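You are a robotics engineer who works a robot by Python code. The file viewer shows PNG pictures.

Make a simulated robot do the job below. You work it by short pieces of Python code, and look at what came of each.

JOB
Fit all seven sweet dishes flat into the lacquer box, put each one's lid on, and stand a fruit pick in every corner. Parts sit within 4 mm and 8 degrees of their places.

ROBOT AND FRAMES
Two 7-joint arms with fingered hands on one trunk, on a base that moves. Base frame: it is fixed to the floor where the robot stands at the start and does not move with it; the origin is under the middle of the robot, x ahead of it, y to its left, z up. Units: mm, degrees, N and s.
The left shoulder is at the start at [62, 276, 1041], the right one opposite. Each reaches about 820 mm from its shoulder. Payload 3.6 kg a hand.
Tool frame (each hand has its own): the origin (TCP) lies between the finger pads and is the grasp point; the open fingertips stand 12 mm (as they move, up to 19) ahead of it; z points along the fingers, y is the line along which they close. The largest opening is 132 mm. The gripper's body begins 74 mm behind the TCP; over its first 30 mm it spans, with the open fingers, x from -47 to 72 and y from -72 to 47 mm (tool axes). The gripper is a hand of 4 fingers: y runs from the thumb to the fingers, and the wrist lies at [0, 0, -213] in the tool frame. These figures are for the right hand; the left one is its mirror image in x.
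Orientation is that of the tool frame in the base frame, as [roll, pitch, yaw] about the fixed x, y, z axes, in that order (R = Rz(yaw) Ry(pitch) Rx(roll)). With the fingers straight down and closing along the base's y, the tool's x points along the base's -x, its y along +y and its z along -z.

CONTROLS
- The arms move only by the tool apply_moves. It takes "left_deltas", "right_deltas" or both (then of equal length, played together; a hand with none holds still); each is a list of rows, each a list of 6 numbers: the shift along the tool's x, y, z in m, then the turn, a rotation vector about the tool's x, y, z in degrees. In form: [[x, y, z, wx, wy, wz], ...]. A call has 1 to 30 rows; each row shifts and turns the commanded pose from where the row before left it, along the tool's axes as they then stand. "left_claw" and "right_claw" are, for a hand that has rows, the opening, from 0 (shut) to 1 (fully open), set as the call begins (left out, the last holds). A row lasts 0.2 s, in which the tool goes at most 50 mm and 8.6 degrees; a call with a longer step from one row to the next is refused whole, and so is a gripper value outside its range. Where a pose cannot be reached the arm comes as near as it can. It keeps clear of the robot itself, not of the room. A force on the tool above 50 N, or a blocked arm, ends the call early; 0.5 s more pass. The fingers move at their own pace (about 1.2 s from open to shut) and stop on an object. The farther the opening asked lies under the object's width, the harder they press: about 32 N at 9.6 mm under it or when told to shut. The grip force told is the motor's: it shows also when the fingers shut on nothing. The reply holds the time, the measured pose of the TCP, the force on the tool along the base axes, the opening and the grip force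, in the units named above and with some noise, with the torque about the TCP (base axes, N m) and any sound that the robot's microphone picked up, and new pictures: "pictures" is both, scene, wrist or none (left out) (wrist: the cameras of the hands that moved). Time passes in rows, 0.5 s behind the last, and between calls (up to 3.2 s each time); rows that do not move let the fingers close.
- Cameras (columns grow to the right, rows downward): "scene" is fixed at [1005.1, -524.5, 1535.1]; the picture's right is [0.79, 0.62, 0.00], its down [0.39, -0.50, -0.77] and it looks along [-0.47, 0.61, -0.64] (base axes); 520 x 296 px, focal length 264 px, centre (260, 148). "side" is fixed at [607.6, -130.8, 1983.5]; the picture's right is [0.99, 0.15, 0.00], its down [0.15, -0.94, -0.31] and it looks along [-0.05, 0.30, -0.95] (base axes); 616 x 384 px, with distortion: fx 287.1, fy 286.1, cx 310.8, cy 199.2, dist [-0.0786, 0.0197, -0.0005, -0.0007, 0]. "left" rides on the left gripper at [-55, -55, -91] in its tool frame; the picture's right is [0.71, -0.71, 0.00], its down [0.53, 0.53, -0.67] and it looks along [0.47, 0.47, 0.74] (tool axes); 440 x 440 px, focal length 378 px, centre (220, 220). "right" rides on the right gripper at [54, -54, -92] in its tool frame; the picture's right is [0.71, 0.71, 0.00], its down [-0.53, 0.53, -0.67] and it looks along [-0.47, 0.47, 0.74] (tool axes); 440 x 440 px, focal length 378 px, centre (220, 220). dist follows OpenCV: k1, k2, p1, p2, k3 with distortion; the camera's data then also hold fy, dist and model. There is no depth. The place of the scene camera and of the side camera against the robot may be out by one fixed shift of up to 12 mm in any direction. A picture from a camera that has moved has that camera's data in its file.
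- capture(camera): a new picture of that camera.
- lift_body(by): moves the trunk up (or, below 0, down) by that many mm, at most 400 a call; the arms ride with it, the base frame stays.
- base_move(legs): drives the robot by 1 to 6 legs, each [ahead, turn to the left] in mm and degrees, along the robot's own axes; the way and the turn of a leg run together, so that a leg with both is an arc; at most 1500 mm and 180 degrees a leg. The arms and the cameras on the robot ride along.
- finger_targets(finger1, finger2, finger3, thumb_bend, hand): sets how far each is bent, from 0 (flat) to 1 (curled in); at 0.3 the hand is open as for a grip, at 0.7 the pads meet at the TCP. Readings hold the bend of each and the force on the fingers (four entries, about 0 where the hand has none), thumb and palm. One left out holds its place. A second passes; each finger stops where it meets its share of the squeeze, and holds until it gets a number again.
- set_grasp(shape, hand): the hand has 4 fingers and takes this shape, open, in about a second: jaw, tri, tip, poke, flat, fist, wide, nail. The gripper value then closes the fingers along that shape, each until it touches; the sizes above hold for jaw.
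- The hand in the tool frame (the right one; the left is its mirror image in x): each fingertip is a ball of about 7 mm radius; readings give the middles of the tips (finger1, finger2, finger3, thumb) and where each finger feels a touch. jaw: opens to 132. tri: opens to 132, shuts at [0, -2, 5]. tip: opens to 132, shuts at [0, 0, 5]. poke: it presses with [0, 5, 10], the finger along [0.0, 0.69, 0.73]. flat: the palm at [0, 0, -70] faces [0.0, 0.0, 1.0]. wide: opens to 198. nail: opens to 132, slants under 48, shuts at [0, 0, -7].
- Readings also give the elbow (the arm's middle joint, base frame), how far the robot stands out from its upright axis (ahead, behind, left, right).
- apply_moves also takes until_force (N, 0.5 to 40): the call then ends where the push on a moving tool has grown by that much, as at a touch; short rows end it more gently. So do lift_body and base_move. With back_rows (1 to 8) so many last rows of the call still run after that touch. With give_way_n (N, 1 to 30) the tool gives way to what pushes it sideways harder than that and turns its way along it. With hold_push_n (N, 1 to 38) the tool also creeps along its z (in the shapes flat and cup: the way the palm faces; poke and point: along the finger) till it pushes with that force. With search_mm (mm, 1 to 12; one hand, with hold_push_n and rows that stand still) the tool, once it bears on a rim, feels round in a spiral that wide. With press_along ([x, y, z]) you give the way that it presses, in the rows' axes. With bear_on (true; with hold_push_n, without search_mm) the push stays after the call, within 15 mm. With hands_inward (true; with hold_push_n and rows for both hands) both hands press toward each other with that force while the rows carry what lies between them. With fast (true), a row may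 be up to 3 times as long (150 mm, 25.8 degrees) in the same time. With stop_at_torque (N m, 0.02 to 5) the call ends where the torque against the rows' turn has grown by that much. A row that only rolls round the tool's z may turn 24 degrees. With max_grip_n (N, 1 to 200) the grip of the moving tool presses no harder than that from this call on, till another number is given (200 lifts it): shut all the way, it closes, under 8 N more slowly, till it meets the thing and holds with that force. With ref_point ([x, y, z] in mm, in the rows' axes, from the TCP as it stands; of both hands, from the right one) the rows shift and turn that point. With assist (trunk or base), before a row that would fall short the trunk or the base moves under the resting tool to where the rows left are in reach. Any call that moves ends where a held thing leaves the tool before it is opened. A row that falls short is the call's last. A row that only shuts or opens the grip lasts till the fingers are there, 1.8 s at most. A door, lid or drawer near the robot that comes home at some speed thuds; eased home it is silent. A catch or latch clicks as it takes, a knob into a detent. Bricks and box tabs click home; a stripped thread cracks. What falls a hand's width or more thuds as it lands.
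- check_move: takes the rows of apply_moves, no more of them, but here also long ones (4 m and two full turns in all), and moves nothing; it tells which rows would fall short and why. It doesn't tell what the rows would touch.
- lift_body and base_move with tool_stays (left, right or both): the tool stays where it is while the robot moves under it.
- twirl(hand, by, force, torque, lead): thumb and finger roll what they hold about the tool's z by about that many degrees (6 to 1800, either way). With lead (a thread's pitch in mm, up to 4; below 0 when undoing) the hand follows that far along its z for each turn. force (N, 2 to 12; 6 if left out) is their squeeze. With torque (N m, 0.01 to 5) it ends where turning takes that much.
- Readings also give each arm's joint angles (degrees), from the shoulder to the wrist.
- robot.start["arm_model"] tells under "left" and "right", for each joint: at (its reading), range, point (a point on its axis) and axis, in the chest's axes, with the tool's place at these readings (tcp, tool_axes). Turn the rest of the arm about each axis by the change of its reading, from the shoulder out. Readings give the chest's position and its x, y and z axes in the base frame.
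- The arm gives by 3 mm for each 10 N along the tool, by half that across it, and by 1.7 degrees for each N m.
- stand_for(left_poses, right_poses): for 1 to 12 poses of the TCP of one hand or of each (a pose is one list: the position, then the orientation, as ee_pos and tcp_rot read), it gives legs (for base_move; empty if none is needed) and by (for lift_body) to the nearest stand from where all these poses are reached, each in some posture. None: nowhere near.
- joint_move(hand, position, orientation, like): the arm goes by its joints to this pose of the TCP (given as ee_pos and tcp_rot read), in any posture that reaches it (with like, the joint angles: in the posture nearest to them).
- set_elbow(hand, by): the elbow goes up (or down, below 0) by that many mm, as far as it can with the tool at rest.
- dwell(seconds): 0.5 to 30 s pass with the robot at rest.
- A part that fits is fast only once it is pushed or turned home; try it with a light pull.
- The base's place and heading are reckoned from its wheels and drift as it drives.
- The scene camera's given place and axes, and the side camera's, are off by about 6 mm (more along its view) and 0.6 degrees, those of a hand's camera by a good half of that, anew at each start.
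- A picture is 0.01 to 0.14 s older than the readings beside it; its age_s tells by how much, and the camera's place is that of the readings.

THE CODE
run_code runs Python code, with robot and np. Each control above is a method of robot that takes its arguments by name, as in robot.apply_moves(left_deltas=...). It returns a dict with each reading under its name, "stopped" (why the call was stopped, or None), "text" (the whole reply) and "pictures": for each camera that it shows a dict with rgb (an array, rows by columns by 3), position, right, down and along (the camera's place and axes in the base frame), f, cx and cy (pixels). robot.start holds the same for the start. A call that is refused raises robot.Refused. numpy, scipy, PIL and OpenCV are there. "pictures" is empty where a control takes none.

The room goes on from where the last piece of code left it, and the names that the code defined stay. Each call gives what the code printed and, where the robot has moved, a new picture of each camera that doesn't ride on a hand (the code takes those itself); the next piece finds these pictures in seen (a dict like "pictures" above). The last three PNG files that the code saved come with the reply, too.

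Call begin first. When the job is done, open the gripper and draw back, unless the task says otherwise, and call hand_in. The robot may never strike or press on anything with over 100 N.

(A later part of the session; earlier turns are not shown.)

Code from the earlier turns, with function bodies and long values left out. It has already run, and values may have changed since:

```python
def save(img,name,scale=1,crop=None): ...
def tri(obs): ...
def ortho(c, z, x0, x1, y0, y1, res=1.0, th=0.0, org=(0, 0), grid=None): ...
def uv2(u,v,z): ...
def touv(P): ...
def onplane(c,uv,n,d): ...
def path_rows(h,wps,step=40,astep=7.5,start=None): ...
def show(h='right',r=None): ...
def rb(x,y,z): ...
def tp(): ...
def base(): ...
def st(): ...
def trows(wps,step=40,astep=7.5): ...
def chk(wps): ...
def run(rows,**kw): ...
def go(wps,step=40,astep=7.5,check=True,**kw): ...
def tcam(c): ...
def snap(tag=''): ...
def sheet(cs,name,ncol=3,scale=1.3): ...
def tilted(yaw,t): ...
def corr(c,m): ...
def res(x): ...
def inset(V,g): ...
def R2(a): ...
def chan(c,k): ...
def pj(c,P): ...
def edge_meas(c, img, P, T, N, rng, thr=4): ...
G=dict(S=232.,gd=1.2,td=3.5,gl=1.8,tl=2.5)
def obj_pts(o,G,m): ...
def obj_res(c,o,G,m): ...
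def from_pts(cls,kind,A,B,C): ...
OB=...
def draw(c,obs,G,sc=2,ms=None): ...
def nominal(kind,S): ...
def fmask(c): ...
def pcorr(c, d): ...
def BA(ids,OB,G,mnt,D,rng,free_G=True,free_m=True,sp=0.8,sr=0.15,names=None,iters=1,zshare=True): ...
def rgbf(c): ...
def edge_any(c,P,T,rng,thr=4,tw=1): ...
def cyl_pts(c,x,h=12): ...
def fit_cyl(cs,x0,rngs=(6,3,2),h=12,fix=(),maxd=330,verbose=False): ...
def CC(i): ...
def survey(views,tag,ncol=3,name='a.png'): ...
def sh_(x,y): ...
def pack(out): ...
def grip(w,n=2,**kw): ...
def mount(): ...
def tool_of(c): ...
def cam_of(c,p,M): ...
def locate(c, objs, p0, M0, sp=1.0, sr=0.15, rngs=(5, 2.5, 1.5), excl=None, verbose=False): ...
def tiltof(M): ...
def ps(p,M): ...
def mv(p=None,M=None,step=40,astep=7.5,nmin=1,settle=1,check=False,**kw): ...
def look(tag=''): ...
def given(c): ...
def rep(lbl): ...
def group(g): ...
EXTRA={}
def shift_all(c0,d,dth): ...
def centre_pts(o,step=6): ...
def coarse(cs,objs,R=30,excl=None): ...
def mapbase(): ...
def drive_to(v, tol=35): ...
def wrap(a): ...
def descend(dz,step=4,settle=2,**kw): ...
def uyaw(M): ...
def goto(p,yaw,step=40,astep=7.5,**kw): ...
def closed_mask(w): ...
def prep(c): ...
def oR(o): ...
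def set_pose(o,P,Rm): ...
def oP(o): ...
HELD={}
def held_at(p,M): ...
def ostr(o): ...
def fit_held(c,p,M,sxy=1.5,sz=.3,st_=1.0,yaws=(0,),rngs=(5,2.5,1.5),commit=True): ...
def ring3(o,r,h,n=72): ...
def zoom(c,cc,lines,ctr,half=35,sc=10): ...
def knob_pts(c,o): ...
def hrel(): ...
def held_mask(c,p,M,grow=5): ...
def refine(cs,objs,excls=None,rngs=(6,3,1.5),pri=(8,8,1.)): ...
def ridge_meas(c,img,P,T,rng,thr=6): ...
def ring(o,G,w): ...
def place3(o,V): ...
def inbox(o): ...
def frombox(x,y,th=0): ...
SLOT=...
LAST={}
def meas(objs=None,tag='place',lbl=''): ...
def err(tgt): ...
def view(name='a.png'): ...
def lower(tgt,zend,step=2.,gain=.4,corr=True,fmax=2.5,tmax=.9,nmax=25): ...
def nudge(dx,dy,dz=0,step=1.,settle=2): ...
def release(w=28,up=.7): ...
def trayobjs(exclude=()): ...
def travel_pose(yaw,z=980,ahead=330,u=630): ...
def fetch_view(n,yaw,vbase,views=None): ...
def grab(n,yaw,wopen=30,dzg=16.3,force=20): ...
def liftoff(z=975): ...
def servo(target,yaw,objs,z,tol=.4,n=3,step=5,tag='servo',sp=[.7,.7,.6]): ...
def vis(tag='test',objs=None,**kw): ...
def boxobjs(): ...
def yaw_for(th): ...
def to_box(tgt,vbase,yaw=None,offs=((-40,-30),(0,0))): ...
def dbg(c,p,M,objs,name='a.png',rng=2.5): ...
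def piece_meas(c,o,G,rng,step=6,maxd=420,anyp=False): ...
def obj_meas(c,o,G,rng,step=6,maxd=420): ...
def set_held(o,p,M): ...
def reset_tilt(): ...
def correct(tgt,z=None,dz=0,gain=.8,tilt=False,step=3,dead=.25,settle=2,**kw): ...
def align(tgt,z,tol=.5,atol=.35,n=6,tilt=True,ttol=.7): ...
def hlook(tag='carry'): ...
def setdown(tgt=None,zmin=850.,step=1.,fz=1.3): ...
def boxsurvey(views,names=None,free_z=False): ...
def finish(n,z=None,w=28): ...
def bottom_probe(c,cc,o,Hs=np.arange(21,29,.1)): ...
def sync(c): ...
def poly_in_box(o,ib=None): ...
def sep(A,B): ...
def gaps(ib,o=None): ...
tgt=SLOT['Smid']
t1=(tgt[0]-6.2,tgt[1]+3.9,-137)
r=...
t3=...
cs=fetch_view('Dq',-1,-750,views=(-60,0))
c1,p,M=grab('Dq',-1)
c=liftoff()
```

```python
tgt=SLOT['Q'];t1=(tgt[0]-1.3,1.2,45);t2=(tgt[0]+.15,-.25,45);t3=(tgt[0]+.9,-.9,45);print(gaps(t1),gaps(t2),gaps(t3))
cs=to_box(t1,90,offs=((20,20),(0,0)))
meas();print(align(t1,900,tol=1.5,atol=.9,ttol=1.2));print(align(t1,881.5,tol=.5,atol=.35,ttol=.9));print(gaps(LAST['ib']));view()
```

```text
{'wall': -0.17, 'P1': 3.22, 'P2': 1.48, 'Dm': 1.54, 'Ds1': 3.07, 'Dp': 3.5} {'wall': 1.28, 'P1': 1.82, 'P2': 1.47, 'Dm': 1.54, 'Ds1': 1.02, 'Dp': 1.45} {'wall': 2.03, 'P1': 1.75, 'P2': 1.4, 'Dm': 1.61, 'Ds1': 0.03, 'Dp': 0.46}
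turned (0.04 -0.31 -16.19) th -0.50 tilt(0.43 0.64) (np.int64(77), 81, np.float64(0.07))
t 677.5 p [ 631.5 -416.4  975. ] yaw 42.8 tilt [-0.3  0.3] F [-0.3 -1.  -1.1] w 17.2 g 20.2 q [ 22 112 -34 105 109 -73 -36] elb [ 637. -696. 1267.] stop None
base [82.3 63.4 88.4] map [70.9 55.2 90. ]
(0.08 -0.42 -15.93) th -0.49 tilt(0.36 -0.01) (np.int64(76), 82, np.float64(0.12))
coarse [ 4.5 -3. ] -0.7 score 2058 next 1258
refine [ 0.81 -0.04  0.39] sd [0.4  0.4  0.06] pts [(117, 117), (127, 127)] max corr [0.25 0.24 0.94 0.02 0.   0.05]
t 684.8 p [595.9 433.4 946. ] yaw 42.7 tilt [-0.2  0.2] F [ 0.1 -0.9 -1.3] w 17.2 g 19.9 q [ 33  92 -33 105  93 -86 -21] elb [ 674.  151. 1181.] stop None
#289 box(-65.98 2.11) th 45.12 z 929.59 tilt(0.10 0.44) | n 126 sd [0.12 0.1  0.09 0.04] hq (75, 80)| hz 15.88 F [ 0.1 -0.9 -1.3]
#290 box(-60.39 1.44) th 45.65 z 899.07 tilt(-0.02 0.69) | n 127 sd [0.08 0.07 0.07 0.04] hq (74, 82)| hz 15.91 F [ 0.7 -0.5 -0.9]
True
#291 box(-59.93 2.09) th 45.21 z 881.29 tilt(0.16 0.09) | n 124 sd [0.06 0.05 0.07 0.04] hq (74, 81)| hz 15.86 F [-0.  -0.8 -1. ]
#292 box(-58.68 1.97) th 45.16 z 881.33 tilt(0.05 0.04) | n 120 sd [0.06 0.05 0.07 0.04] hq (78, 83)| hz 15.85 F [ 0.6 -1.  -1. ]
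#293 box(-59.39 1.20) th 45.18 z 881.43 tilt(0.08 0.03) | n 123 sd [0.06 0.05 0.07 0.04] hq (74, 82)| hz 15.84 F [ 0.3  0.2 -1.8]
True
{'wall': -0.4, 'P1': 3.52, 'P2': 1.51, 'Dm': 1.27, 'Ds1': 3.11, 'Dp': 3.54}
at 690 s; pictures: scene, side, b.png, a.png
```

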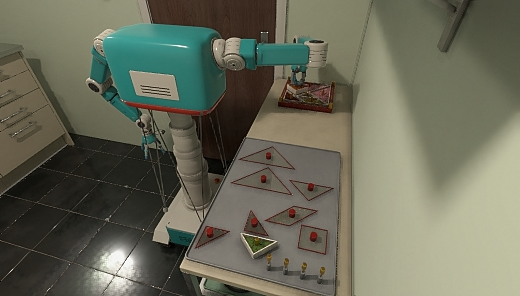

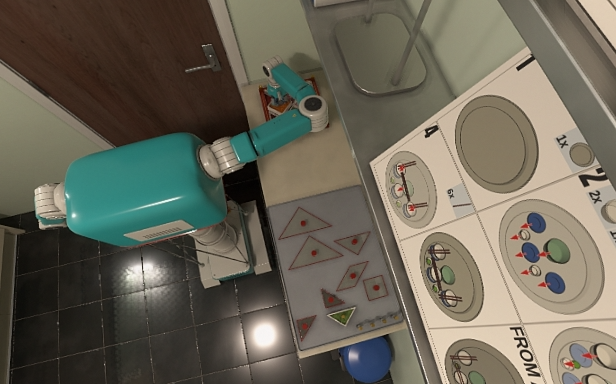

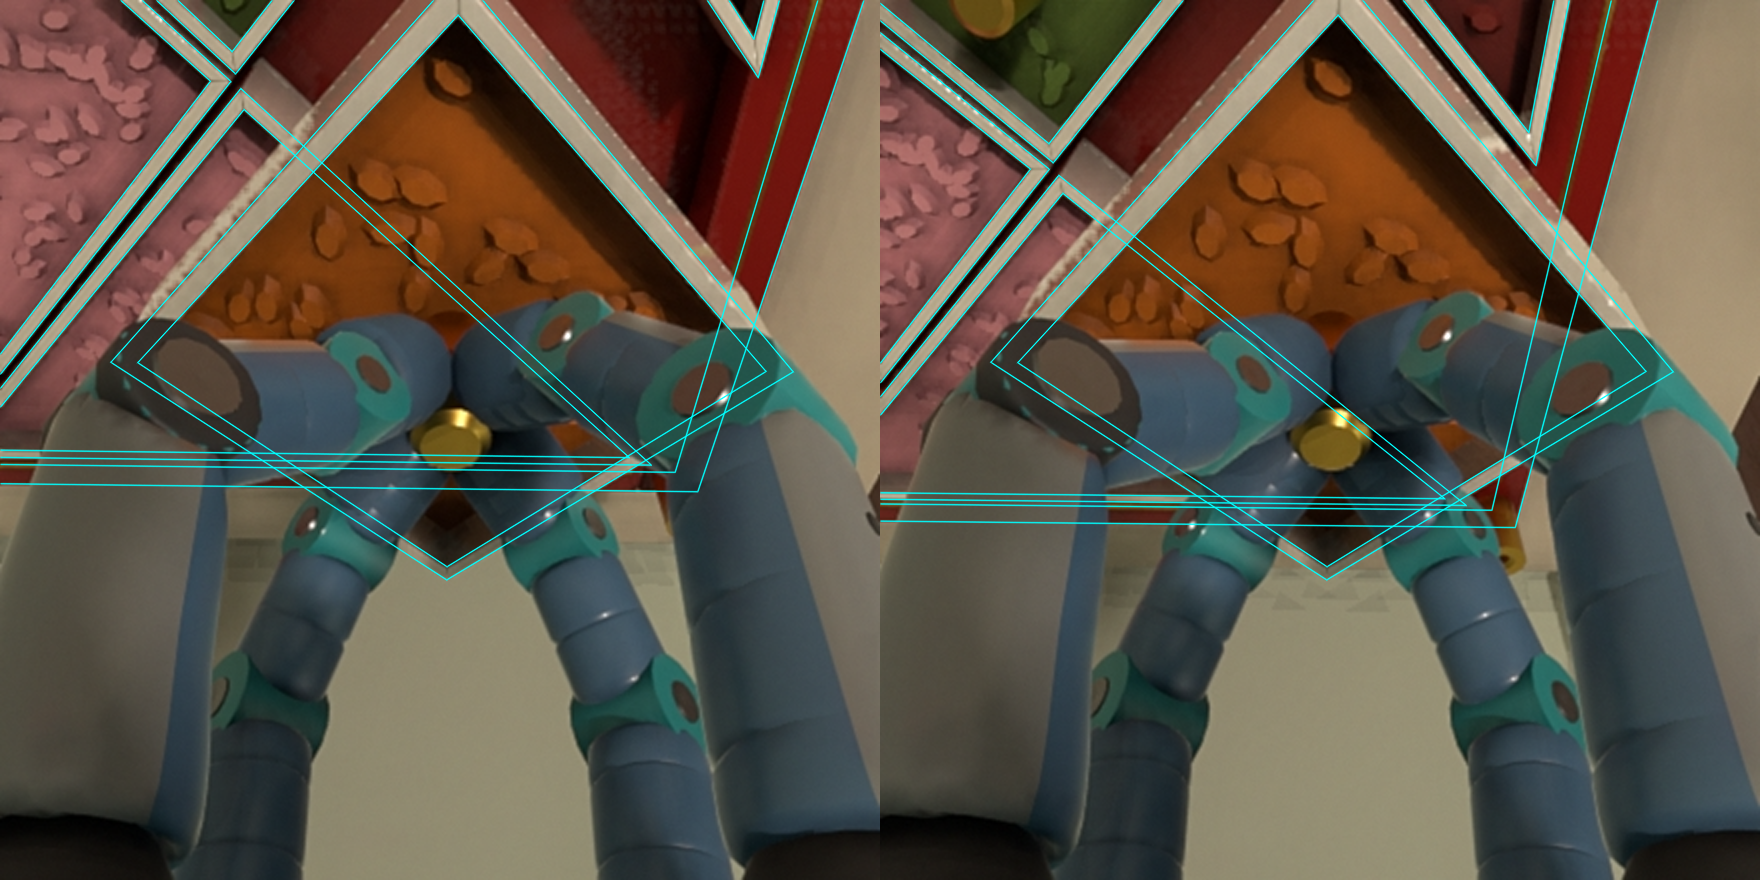

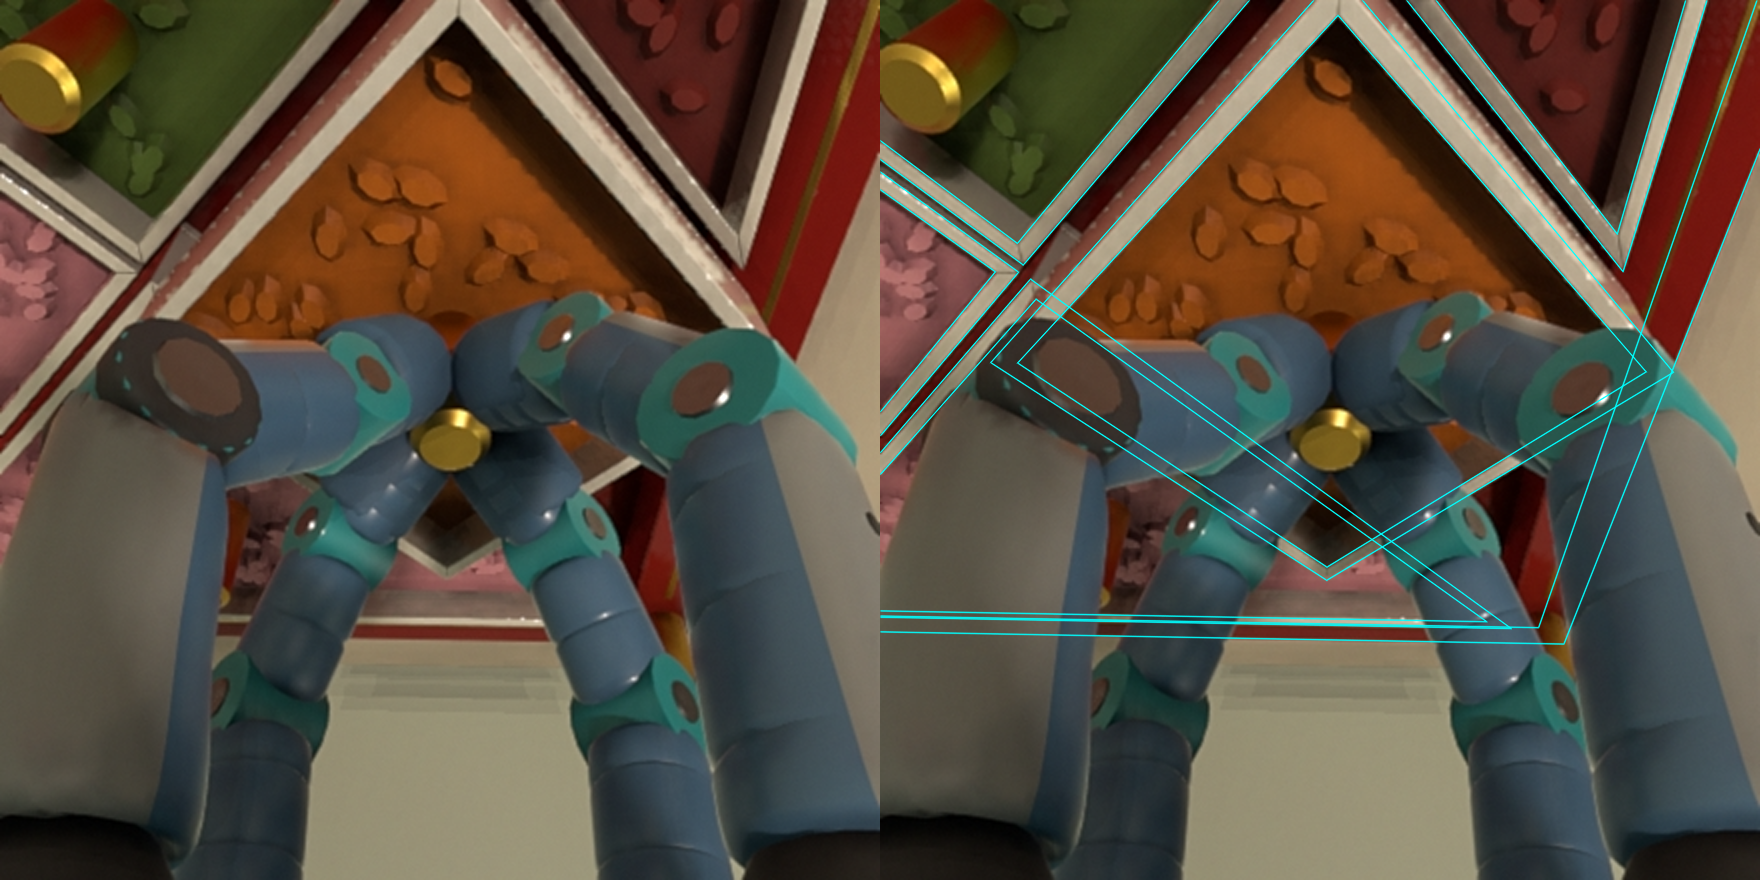

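```python
r=lower(t1,873,step=2,tmax=1.2);print(r)
if r=='depth':
    t2=(tgt[0]+.55,-.45,45);print(align(t2,873,tol=.55,tilt=False,n=4),gaps(LAST['ib']))
    if gaps(LAST['ib'])['wall']>.9:
        r=lower(t2,866,step=2,tmax=1.4);print(r)
        if r=='depth': r=lower(t2,855.5,step=4,tmax=1.8);print(r)
        if r=='depth': setdown(t3);print(gaps(LAST['ib']))
view()
```

```text
#294 box(-59.88 0.90) th 45.16 z 880.52 tilt(0.08 0.04) | n 106 sd [0.09 0.09 0.07 0.04] hq (76, 83)| hz 15.85 F [ 0.3  0.2 -0.1]
#295 box(-59.53 0.82) th 45.19 z 877.66 tilt(0.18 0.12) | n 102 sd [0.09 0.08 0.07 0.04] hq (77, 82)| hz 15.88 F [-0.1  0.2 -1. ]
#296 box(-60.06 0.93) th 45.20 z 875.41 tilt(0.12 0.07) | n 99 sd [0.09 0.09 0.06 0.04] hq (76, 82)| hz 15.88 F [-0.9 -0.7 -0.9]
#297 box(-58.70 1.26) th 45.26 z 872.83 tilt(0.03 0.24) | n 102 sd [0.06 0.06 0.07 0.05] hq (77, 82)| hz 15.96 F [-0.2  0.3  0.2]
depth
#298 box(-57.93 0.60) th 45.21 z 872.77 tilt(-0.01 0.23) | n 101 sd [0.06 0.05 0.07 0.04] hq (75, 82)| hz 15.98 F [ 0.4  0.1 -0.7]
#299 box(-57.52 0.02) th 45.22 z 872.86 tilt(-0.03 0.26) | n 84 sd [0.08 0.1  0.09 0.05] hq (74, 82)| hz 15.99 F [-0.5 -0.7 -0.1]
True {'wall': 1.46, 'P1': 1.39, 'P2': 1.0, 'Dm': 1.73, 'Ds1': 0.93, 'Dp': 1.36}
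#300 box(-56.89 -0.99) th 45.21 z 870.98 tilt(-0.16 0.31) | n 74 sd [0.09 0.19 0.1  0.06] hq (78, 82)| hz 15.97 F [ 0.2 -0.3 -1.1]
#301 box(-57.77 -0.25) th 45.19 z 870.10 tilt(-0.07 0.30) | n 75 sd [0.09 0.19 0.1  0.06] hq (73, 81)| hz 15.90 F [ 0.3 -0.  -0.3]
#302 box(-57.83 -0.04) th 45.13 z 867.91 tilt(-0.16 0.35) | n 72 sd [0.09 0.19 0.1  0.07] hq (75, 82)| hz 15.89 F [ 0.7 -0.5 -0.7]
#303 box(-57.56 -0.07) th 45.19 z 864.49 tilt(-0.09 0.40) | n 71 sd [0.08 0.17 0.1  0.06] hq (76, 82)| hz 15.92 F [ 0.   0.  -0.8]
depth
#304 box(-57.75 -0.82) th 45.25 z 860.63 tilt(-0.03 0.48) | n 68 sd [0.08 0.17 0.1  0.06] hq (78, 83)| hz 15.94 F [-0.3 -0.1 -0.9]
#305 box(-57.33 -0.21) th 45.18 z 856.41 tilt(0.01 0.43) | n 61 sd [0.08 0.18 0.11 0.06] hq (73, 77)| hz 15.98 F [-0.3 -0.5 -0.2]
#306 box(-56.93 -0.89) th 45.24 z 855.54 tilt(0.01 0.39) | n 66 sd [0.08 0.19 0.11 0.06] hq (73, 77)| hz 15.99 F [0.6 0.4 0.1]
depth
#307 box(-57.58 -1.20) th 45.21 z 854.73 tilt(-0.02 0.31) | n 64 sd [0.08 0.18 0.11 0.06] hq (77, 84)| hz 15.97 F [-0.9 -1.1 -1.2]
#308 box(-56.68 -0.15) th 45.14 z 854.63 tilt(0.07 0.31) | n 65 sd [0.08 0.18 0.11 0.06] hq (73, 80)| hz 15.97 F [-0.2 -0.  -0.6]
#309 box(-56.72 0.36) th 45.15 z 852.95 tilt(-0.21 0.08) | n 59 sd [0.15 0.52 0.27 0.06] hq (75, 82)| hz 15.93 F [-0.4 -0.6  1.6]
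{'wall': 2.27, 'P1': 1.0, 'P2': 0.25, 'Dm': 2.58, 'Ds1': 0.65, 'Dp': 1.51}
at 713 s; pictures: scene, side, a.png
```

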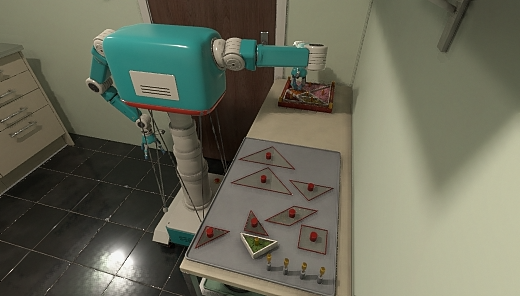

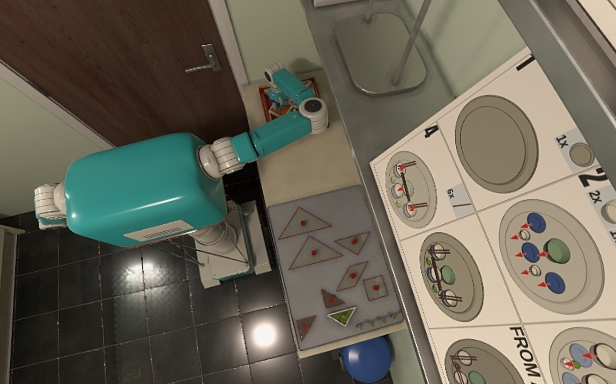

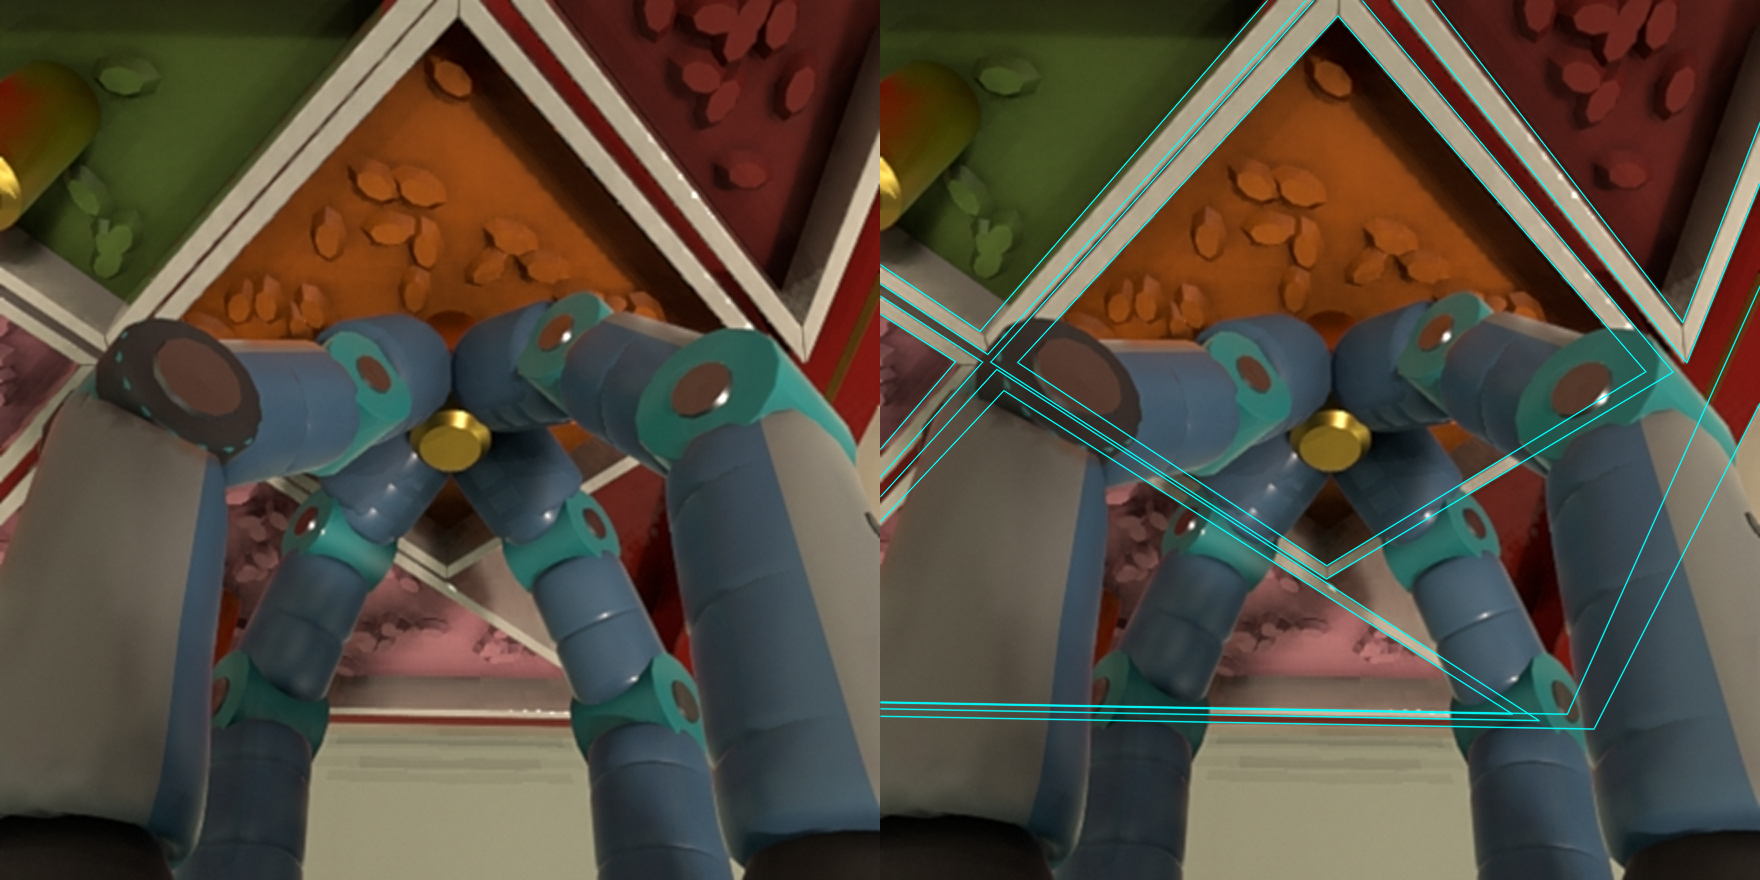

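```python
finish('Dq');cs=boxsurvey([(-20,-20,45),(0,20,-135),(10,10,130)]);sync(cs[-1])
travel_pose(-60);drive_to(-720)
goto([450,-420,1000],-150);c=look('floor');lc=tcam(robot.capture(camera='left')['pictures']['left'])
save(np.hstack([c['rgb'],lc['rgb']]),'b.png',2)
save(np.hstack([ortho(cam_of(c,*given(c)),0,-900,900,-2600,-400,3,grid=200),ortho(lc,0,-900,900,-2600,-400,3,grid=200)]),'c.png')
```

```text
released 28.6 [0.1, 0.0, 0.0, 0.0, 0.0, 0.0] [0.3 0.2 0.5]
refine [-1.39  0.25  0.04] sd [0.32 0.32 0.04] pts [(464, 496), (531, 567), (509, 569)] max corr [0.95 0.35 0.9  0.05 0.1  0.02]
P1 [ 77.81   0.16 -45.01] z 853.55
P2 [-0.22 78.1  44.99] z 853.30
Dm [-77.32 -77.69   0.  ] z 853.54
Ds1 [   0.34  -39.18 -135.18] z 852.85
Dp [ 28.72 -86.73  -0.28] z 853.41
Dq [-56.53  -0.09  45.15] z 853.38
base [  71.9 -685.8   89.5] map [  83.4 -693.7   91.4]
Traceback (most recent call last):
  File "code69", line 4, in <module>
    goto([450,-420,1000],-150);c=look('floor');lc=tcam(robot.capture(camera='left')['pictures']['left'])
    ~~~~^^^^^^^^^^^^^^^^^^^^^^
  File "code32", line 6, in goto
    mv(p0+(p-p0)*k/n,dn(y0+(yaw-y0)*k/n),step=step,astep=astep,check=True,settle=1 if k==n else 0,**kw)
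    ~~^^^^^^^^^^^^^^^^^^^^^^^^^^^^^^^^^^^^^^^^^^^^^^^^^^^^^^^^^^^^^^^^^^^^^^^^^^^^^^^^^^^^^^^^^^^^^^^^^
  File "code26", line 56, in mv
    if 'every row' not in t: raise RuntimeError(t)
                             ^^^^^^^^^^^^^^^^^^^^^
RuntimeError: right hand would fall short: row 12 (row 12: joint 2, 7 at its end (1 is at the shoulder); short by 8.0 mm and 3.0 degrees; another posture of the arm reaches the last pose; with assist the robot looks for a place from which the rows are in reach)
at 746 s; pictures: scene, side, a.png
```

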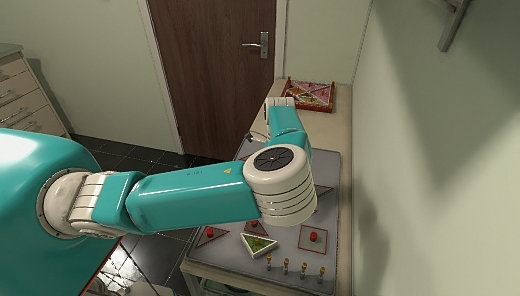

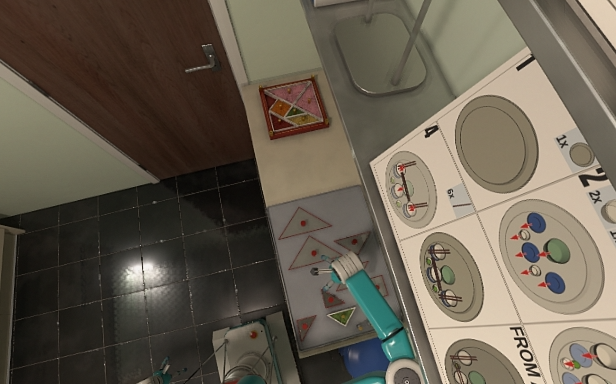

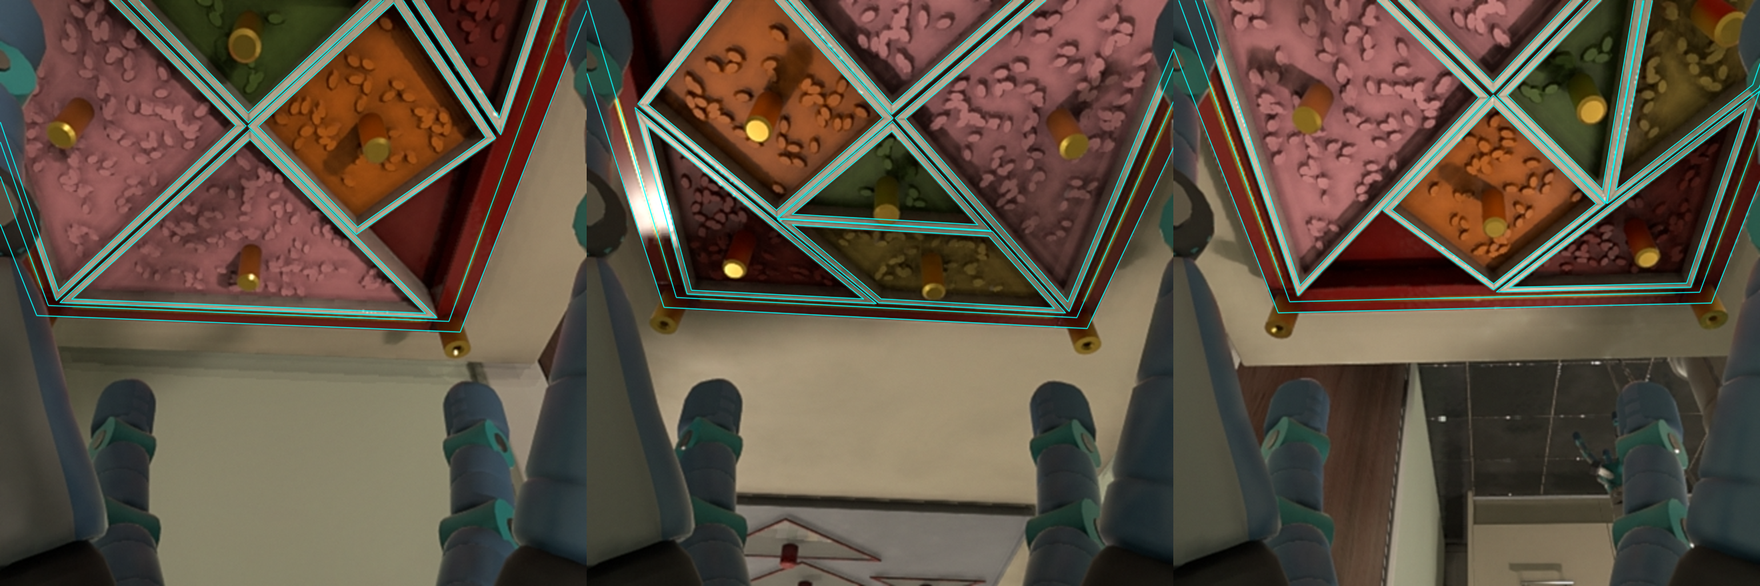

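```python
goto([540,-380,1020],-135);c=look('floor');lc=tcam(robot.capture(camera='left')['pictures']['left'])
save(np.hstack([c['rgb'],lc['rgb']]),'b.png',2)
save(np.hstack([ortho(cam_of(c,*given(c)),0,-900,900,-2600,-400,3,grid=200),ortho(lc,0,-900,900,-2600,-400,3,grid=200)]),'c.png')
```

```text
at 750 s; pictures: scene, side, b.png, c.png
```

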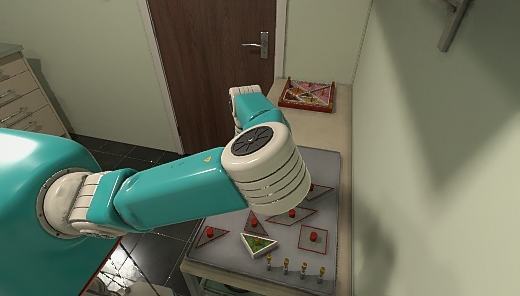

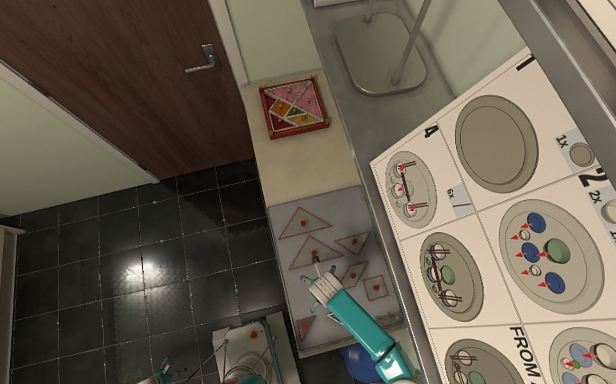

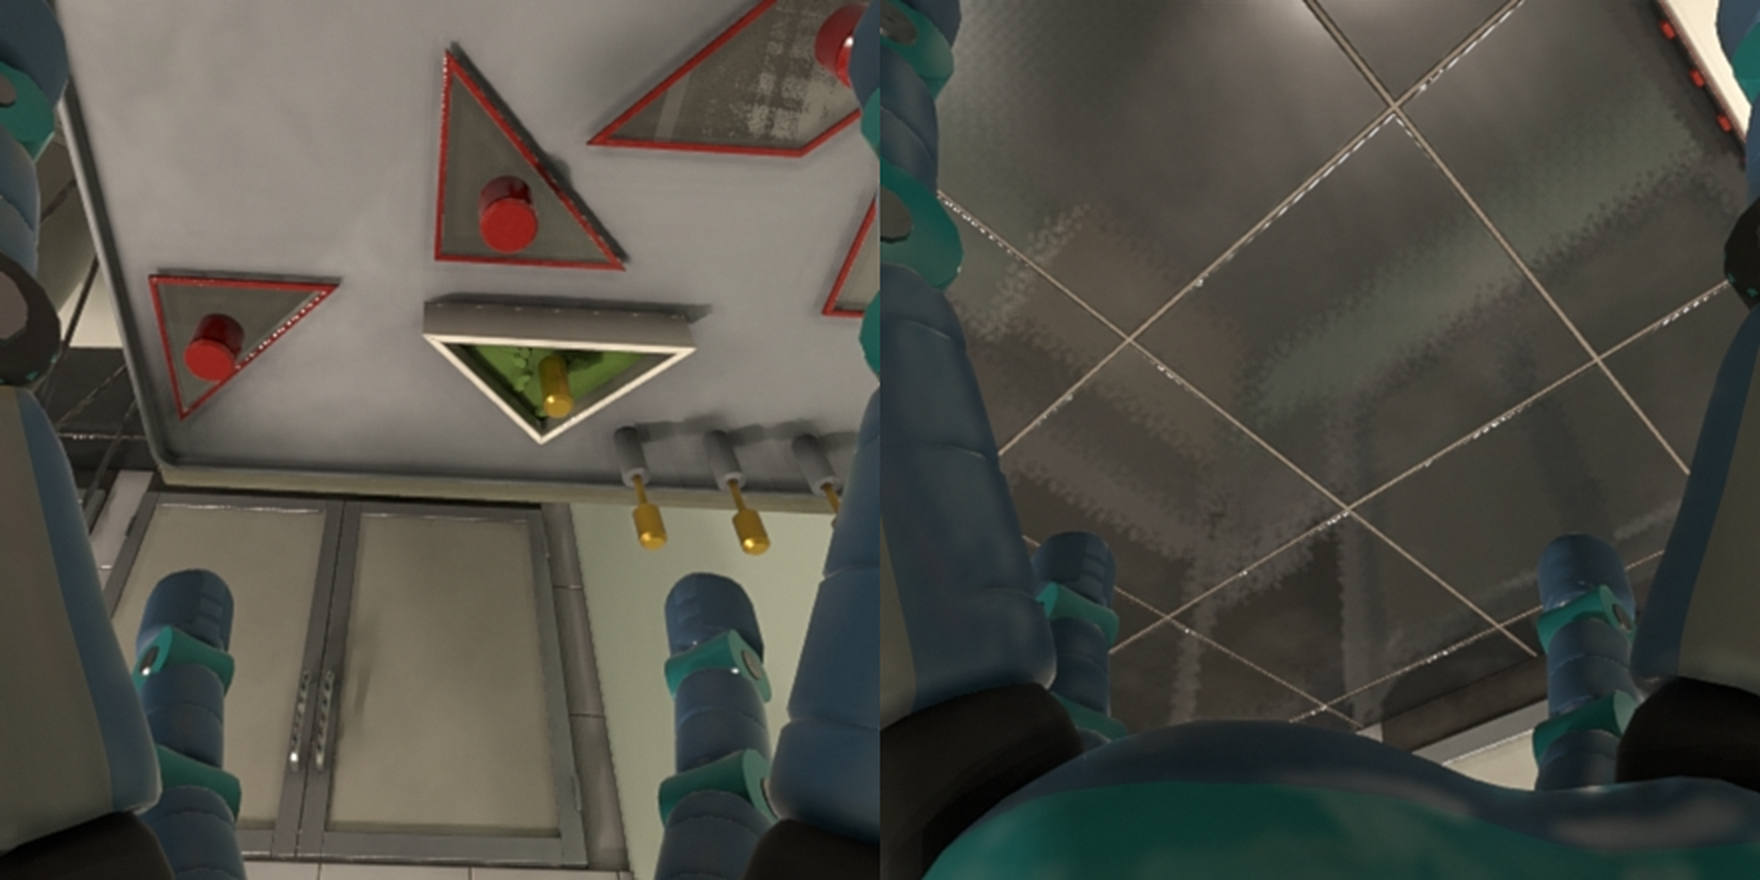

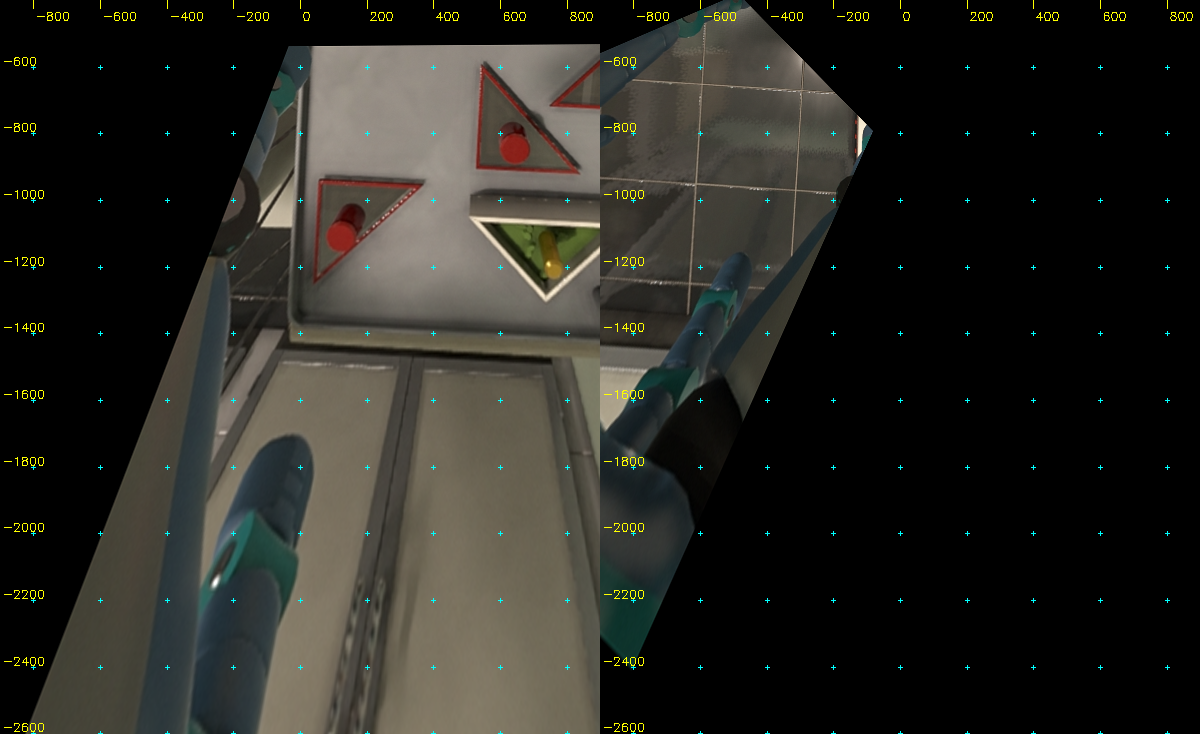

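```python
travel_pose(-60,z=1000);drive_to(-830);cs=[]
for P,y in(([660,-450,1000],-135),([600,-500,1000],-70),([620,-530,1000],-20),([680,-560,1000],45),([700,-470,990],-150)):
    goto(P,y);cs.append(look('picks'))
coarse(cs,trayobjs(),R=20);refine(cs,trayobjs());sync(cs[-1]);st();sheet(cs,'a.png',3,1.3)
PKC=cs
```

```text
base [  73.2 -837.5   89.9] map [  89.8 -845.2   91.8]
coarse [ 2.5 -3.5] -0.7 score 9920 next 3473
refine [ 0.73 -0.46  0.41] sd [0.26 0.26 0.04] pts [(111, 118), (145, 145), (227, 230), (260, 263), (86, 89)] max corr [0.77 1.01 0.54 0.04 0.12 0.03]
t 769.6 p [ 700.5 -470.3  987. ] yaw -149.8 tilt [0.1 0.3] F [-0.8  0.7 -0.1] w 131.9 g 0.1 q [ 31 102 -35  85 103 -85 147] elb [ 654. -758. 1222.] stop None
at 770 s; pictures: scene, side, a.png
```

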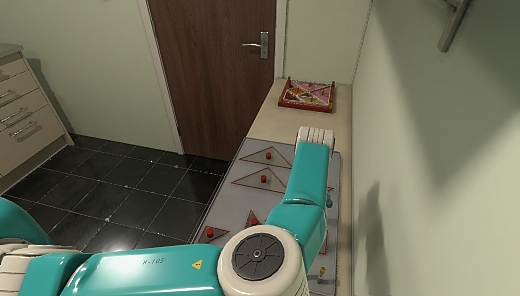

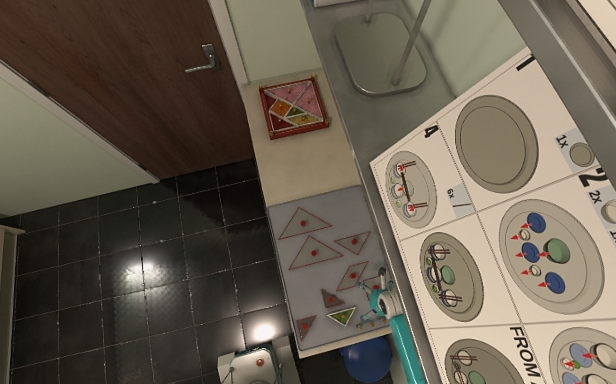

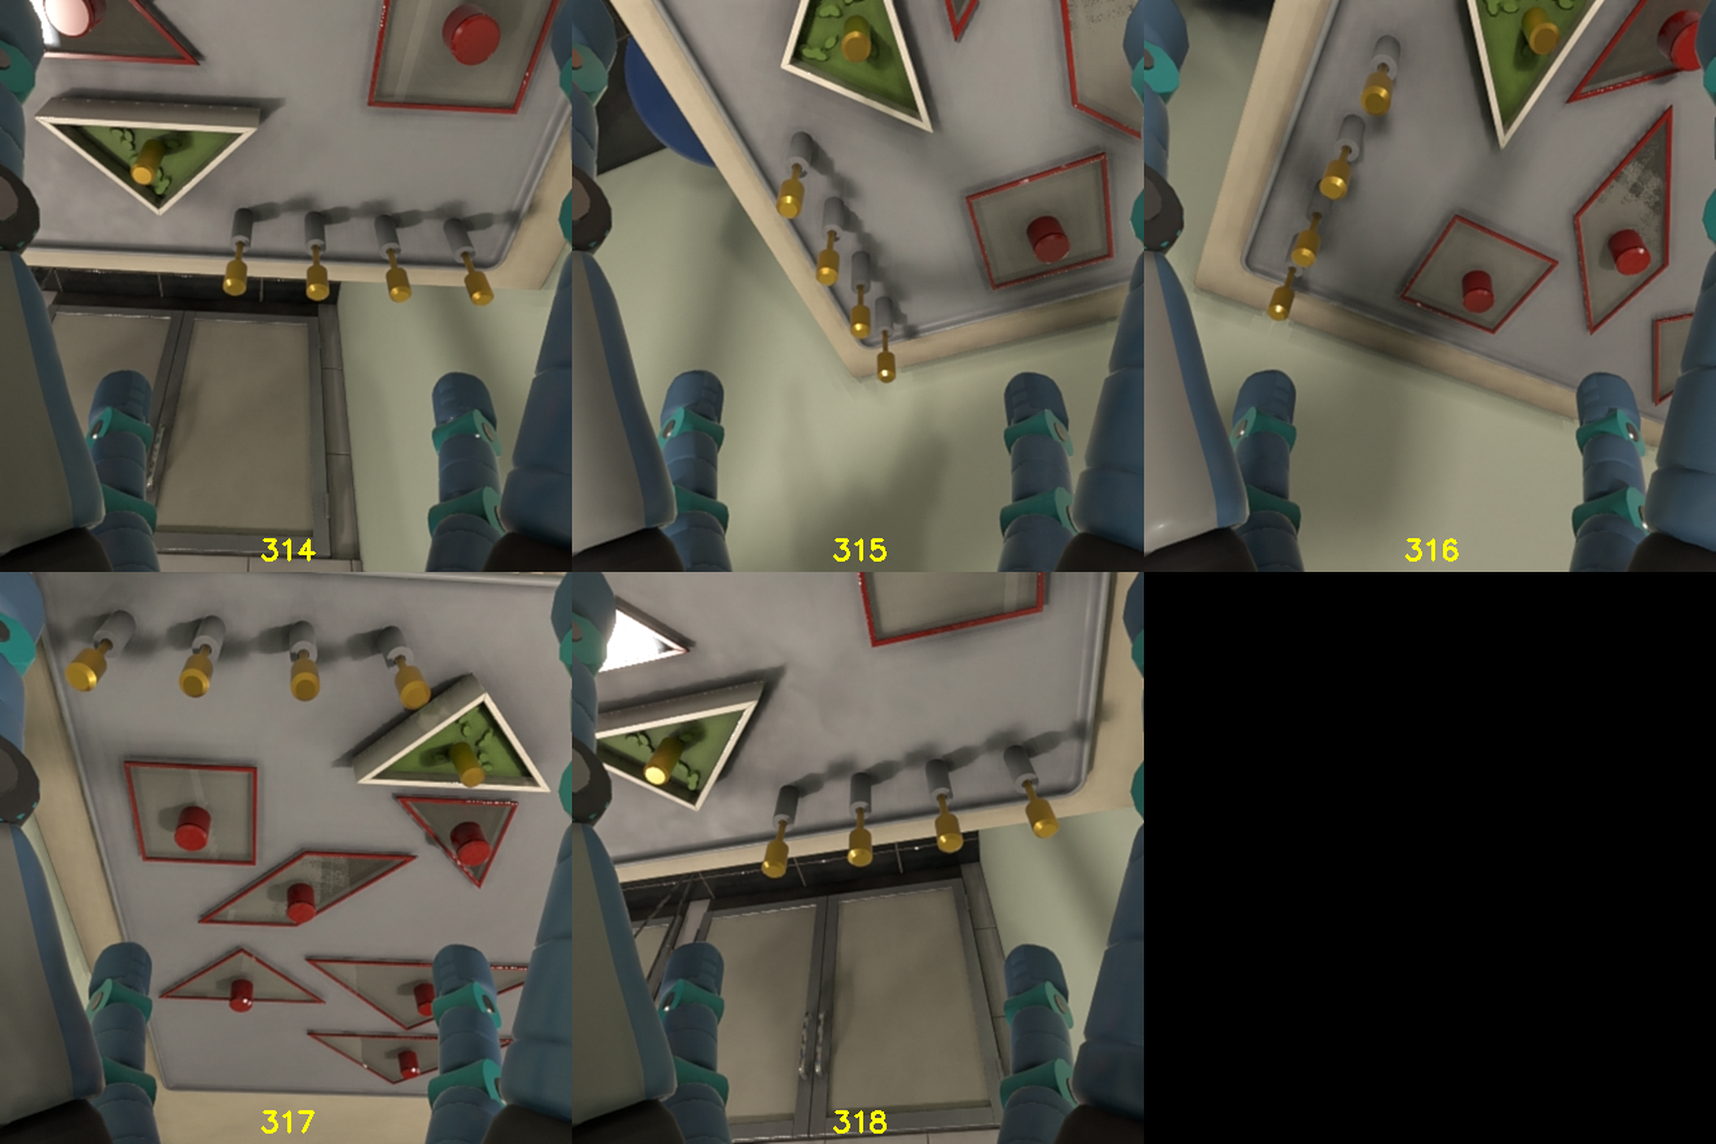

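```python
def VC(c):
    cc=cam_of(c,*c['vis']);return cc
vc={c['id']:VC(c) for c in PKC}
tops={0:[(314,234,287),(315,788,209),(316,1375,101),(317,414,696),(318,773,868)],1:[(314,317,291),(315,826,276),(316,1333,186),(317,305,686),(318,860,856)],2:[(314,400,293),(315,860,330),(316,1303,256),(317,194,683),(318,951,841)],3:[(314,482,296),(315,886,375),(316,1278,311),(317,81,678),(318,1045,827)]}
hold={0:[(314,241,242),(318,786,817),(317,400,657)],1:[(314,316,246),(318,861,804),(317,204,645) if 0 else (315,832,232)],2:[(314,391,249),(318,940,789)],3:[(314,464,252),(318,1024,776)]}
for k in range(4):
    P,e=tri([(vc[i],sh_(x,y)) for i,x,y in tops[k]]);x,er,n=fit_cyl(list(vc.values()),[P[0],P[1],P[2]-1,5.5],h=14,rngs=(4,2,1.5))
    Ph,e2=tri([(vc[i],sh_(x_,y_)) for i,x_,y_ in hold[k]]);xh,erh,nh=fit_cyl(list(vc.values()),[Ph[0],Ph[1],Ph[2],5.5],h=20,rngs=(3,2,1.5))
    print(k,P.round(1),'cyl',x.round(2),round(er,2),'holder',Ph.round(1),xh.round(2),round(erh,2))
    EXTRA['pick%d'%k]=dict(cls='pick',name='pick%d'%k,grp='tray',x=x[0],y=x[1],z=x[2],th=0.);EXTRA['hold%d'%k]=dict(cls='holder',name='hold%d'%k,grp='tray',x=xh[0],y=xh[1],z=xh[2],th=0.)
print(ostr(OB['Ds2']))
c=PKC[4];o=EXTRA['pick1'];cc=vc[318]
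a=zoom(c,cc,[ring3(o,5.5,0),ring3(o,5.5,-20),ring3(EXTRA['hold1'],5.5,0),ring3(EXTRA['hold1'],5.5,-30)],pj(cc,ring3(o,0,-30))[0],50,9)
c=PKC[0];cc=vc[314];b_=zoom(c,cc,[],pj(cc,ring3(o,0,-30))[0],50,9);save(np.hstack([a,b_]),'a.png')
```

```text
0 [ 631.3 -553.   892.6] cyl [ 631.12 -553.02  892.64    5.75] 0.19 holder [ 631.6 -553.3  850.6] [ 631.15 -553.25  848.21    6.17] 0.28
1 [ 675.9 -556.4  891.5] cyl [ 675.93 -556.28  892.41    5.88] 0.17 holder [ 676.8 -555.4  851.4] [ 675.97 -555.57  848.39    6.2 ] 0.15
2 [ 720.8 -557.6  891.4] cyl [ 720.61 -557.69  892.23    5.87] 0.28 holder [ 720.4 -551.8  857.6] [ 720.19 -552.44  856.55    5.55] 0.52
3 [ 765.2 -559.7  891.4] cyl [ 765.29 -559.91  892.23    5.79] 0.15 holder [ 763.6 -554.6  857.1] [ 764.45 -556.91  853.2     6.01] 0.49
(587.31 -498.70 850.05) th 42.07 tilt(0.00 0.00)
at 770 s; pictures: a.png
```

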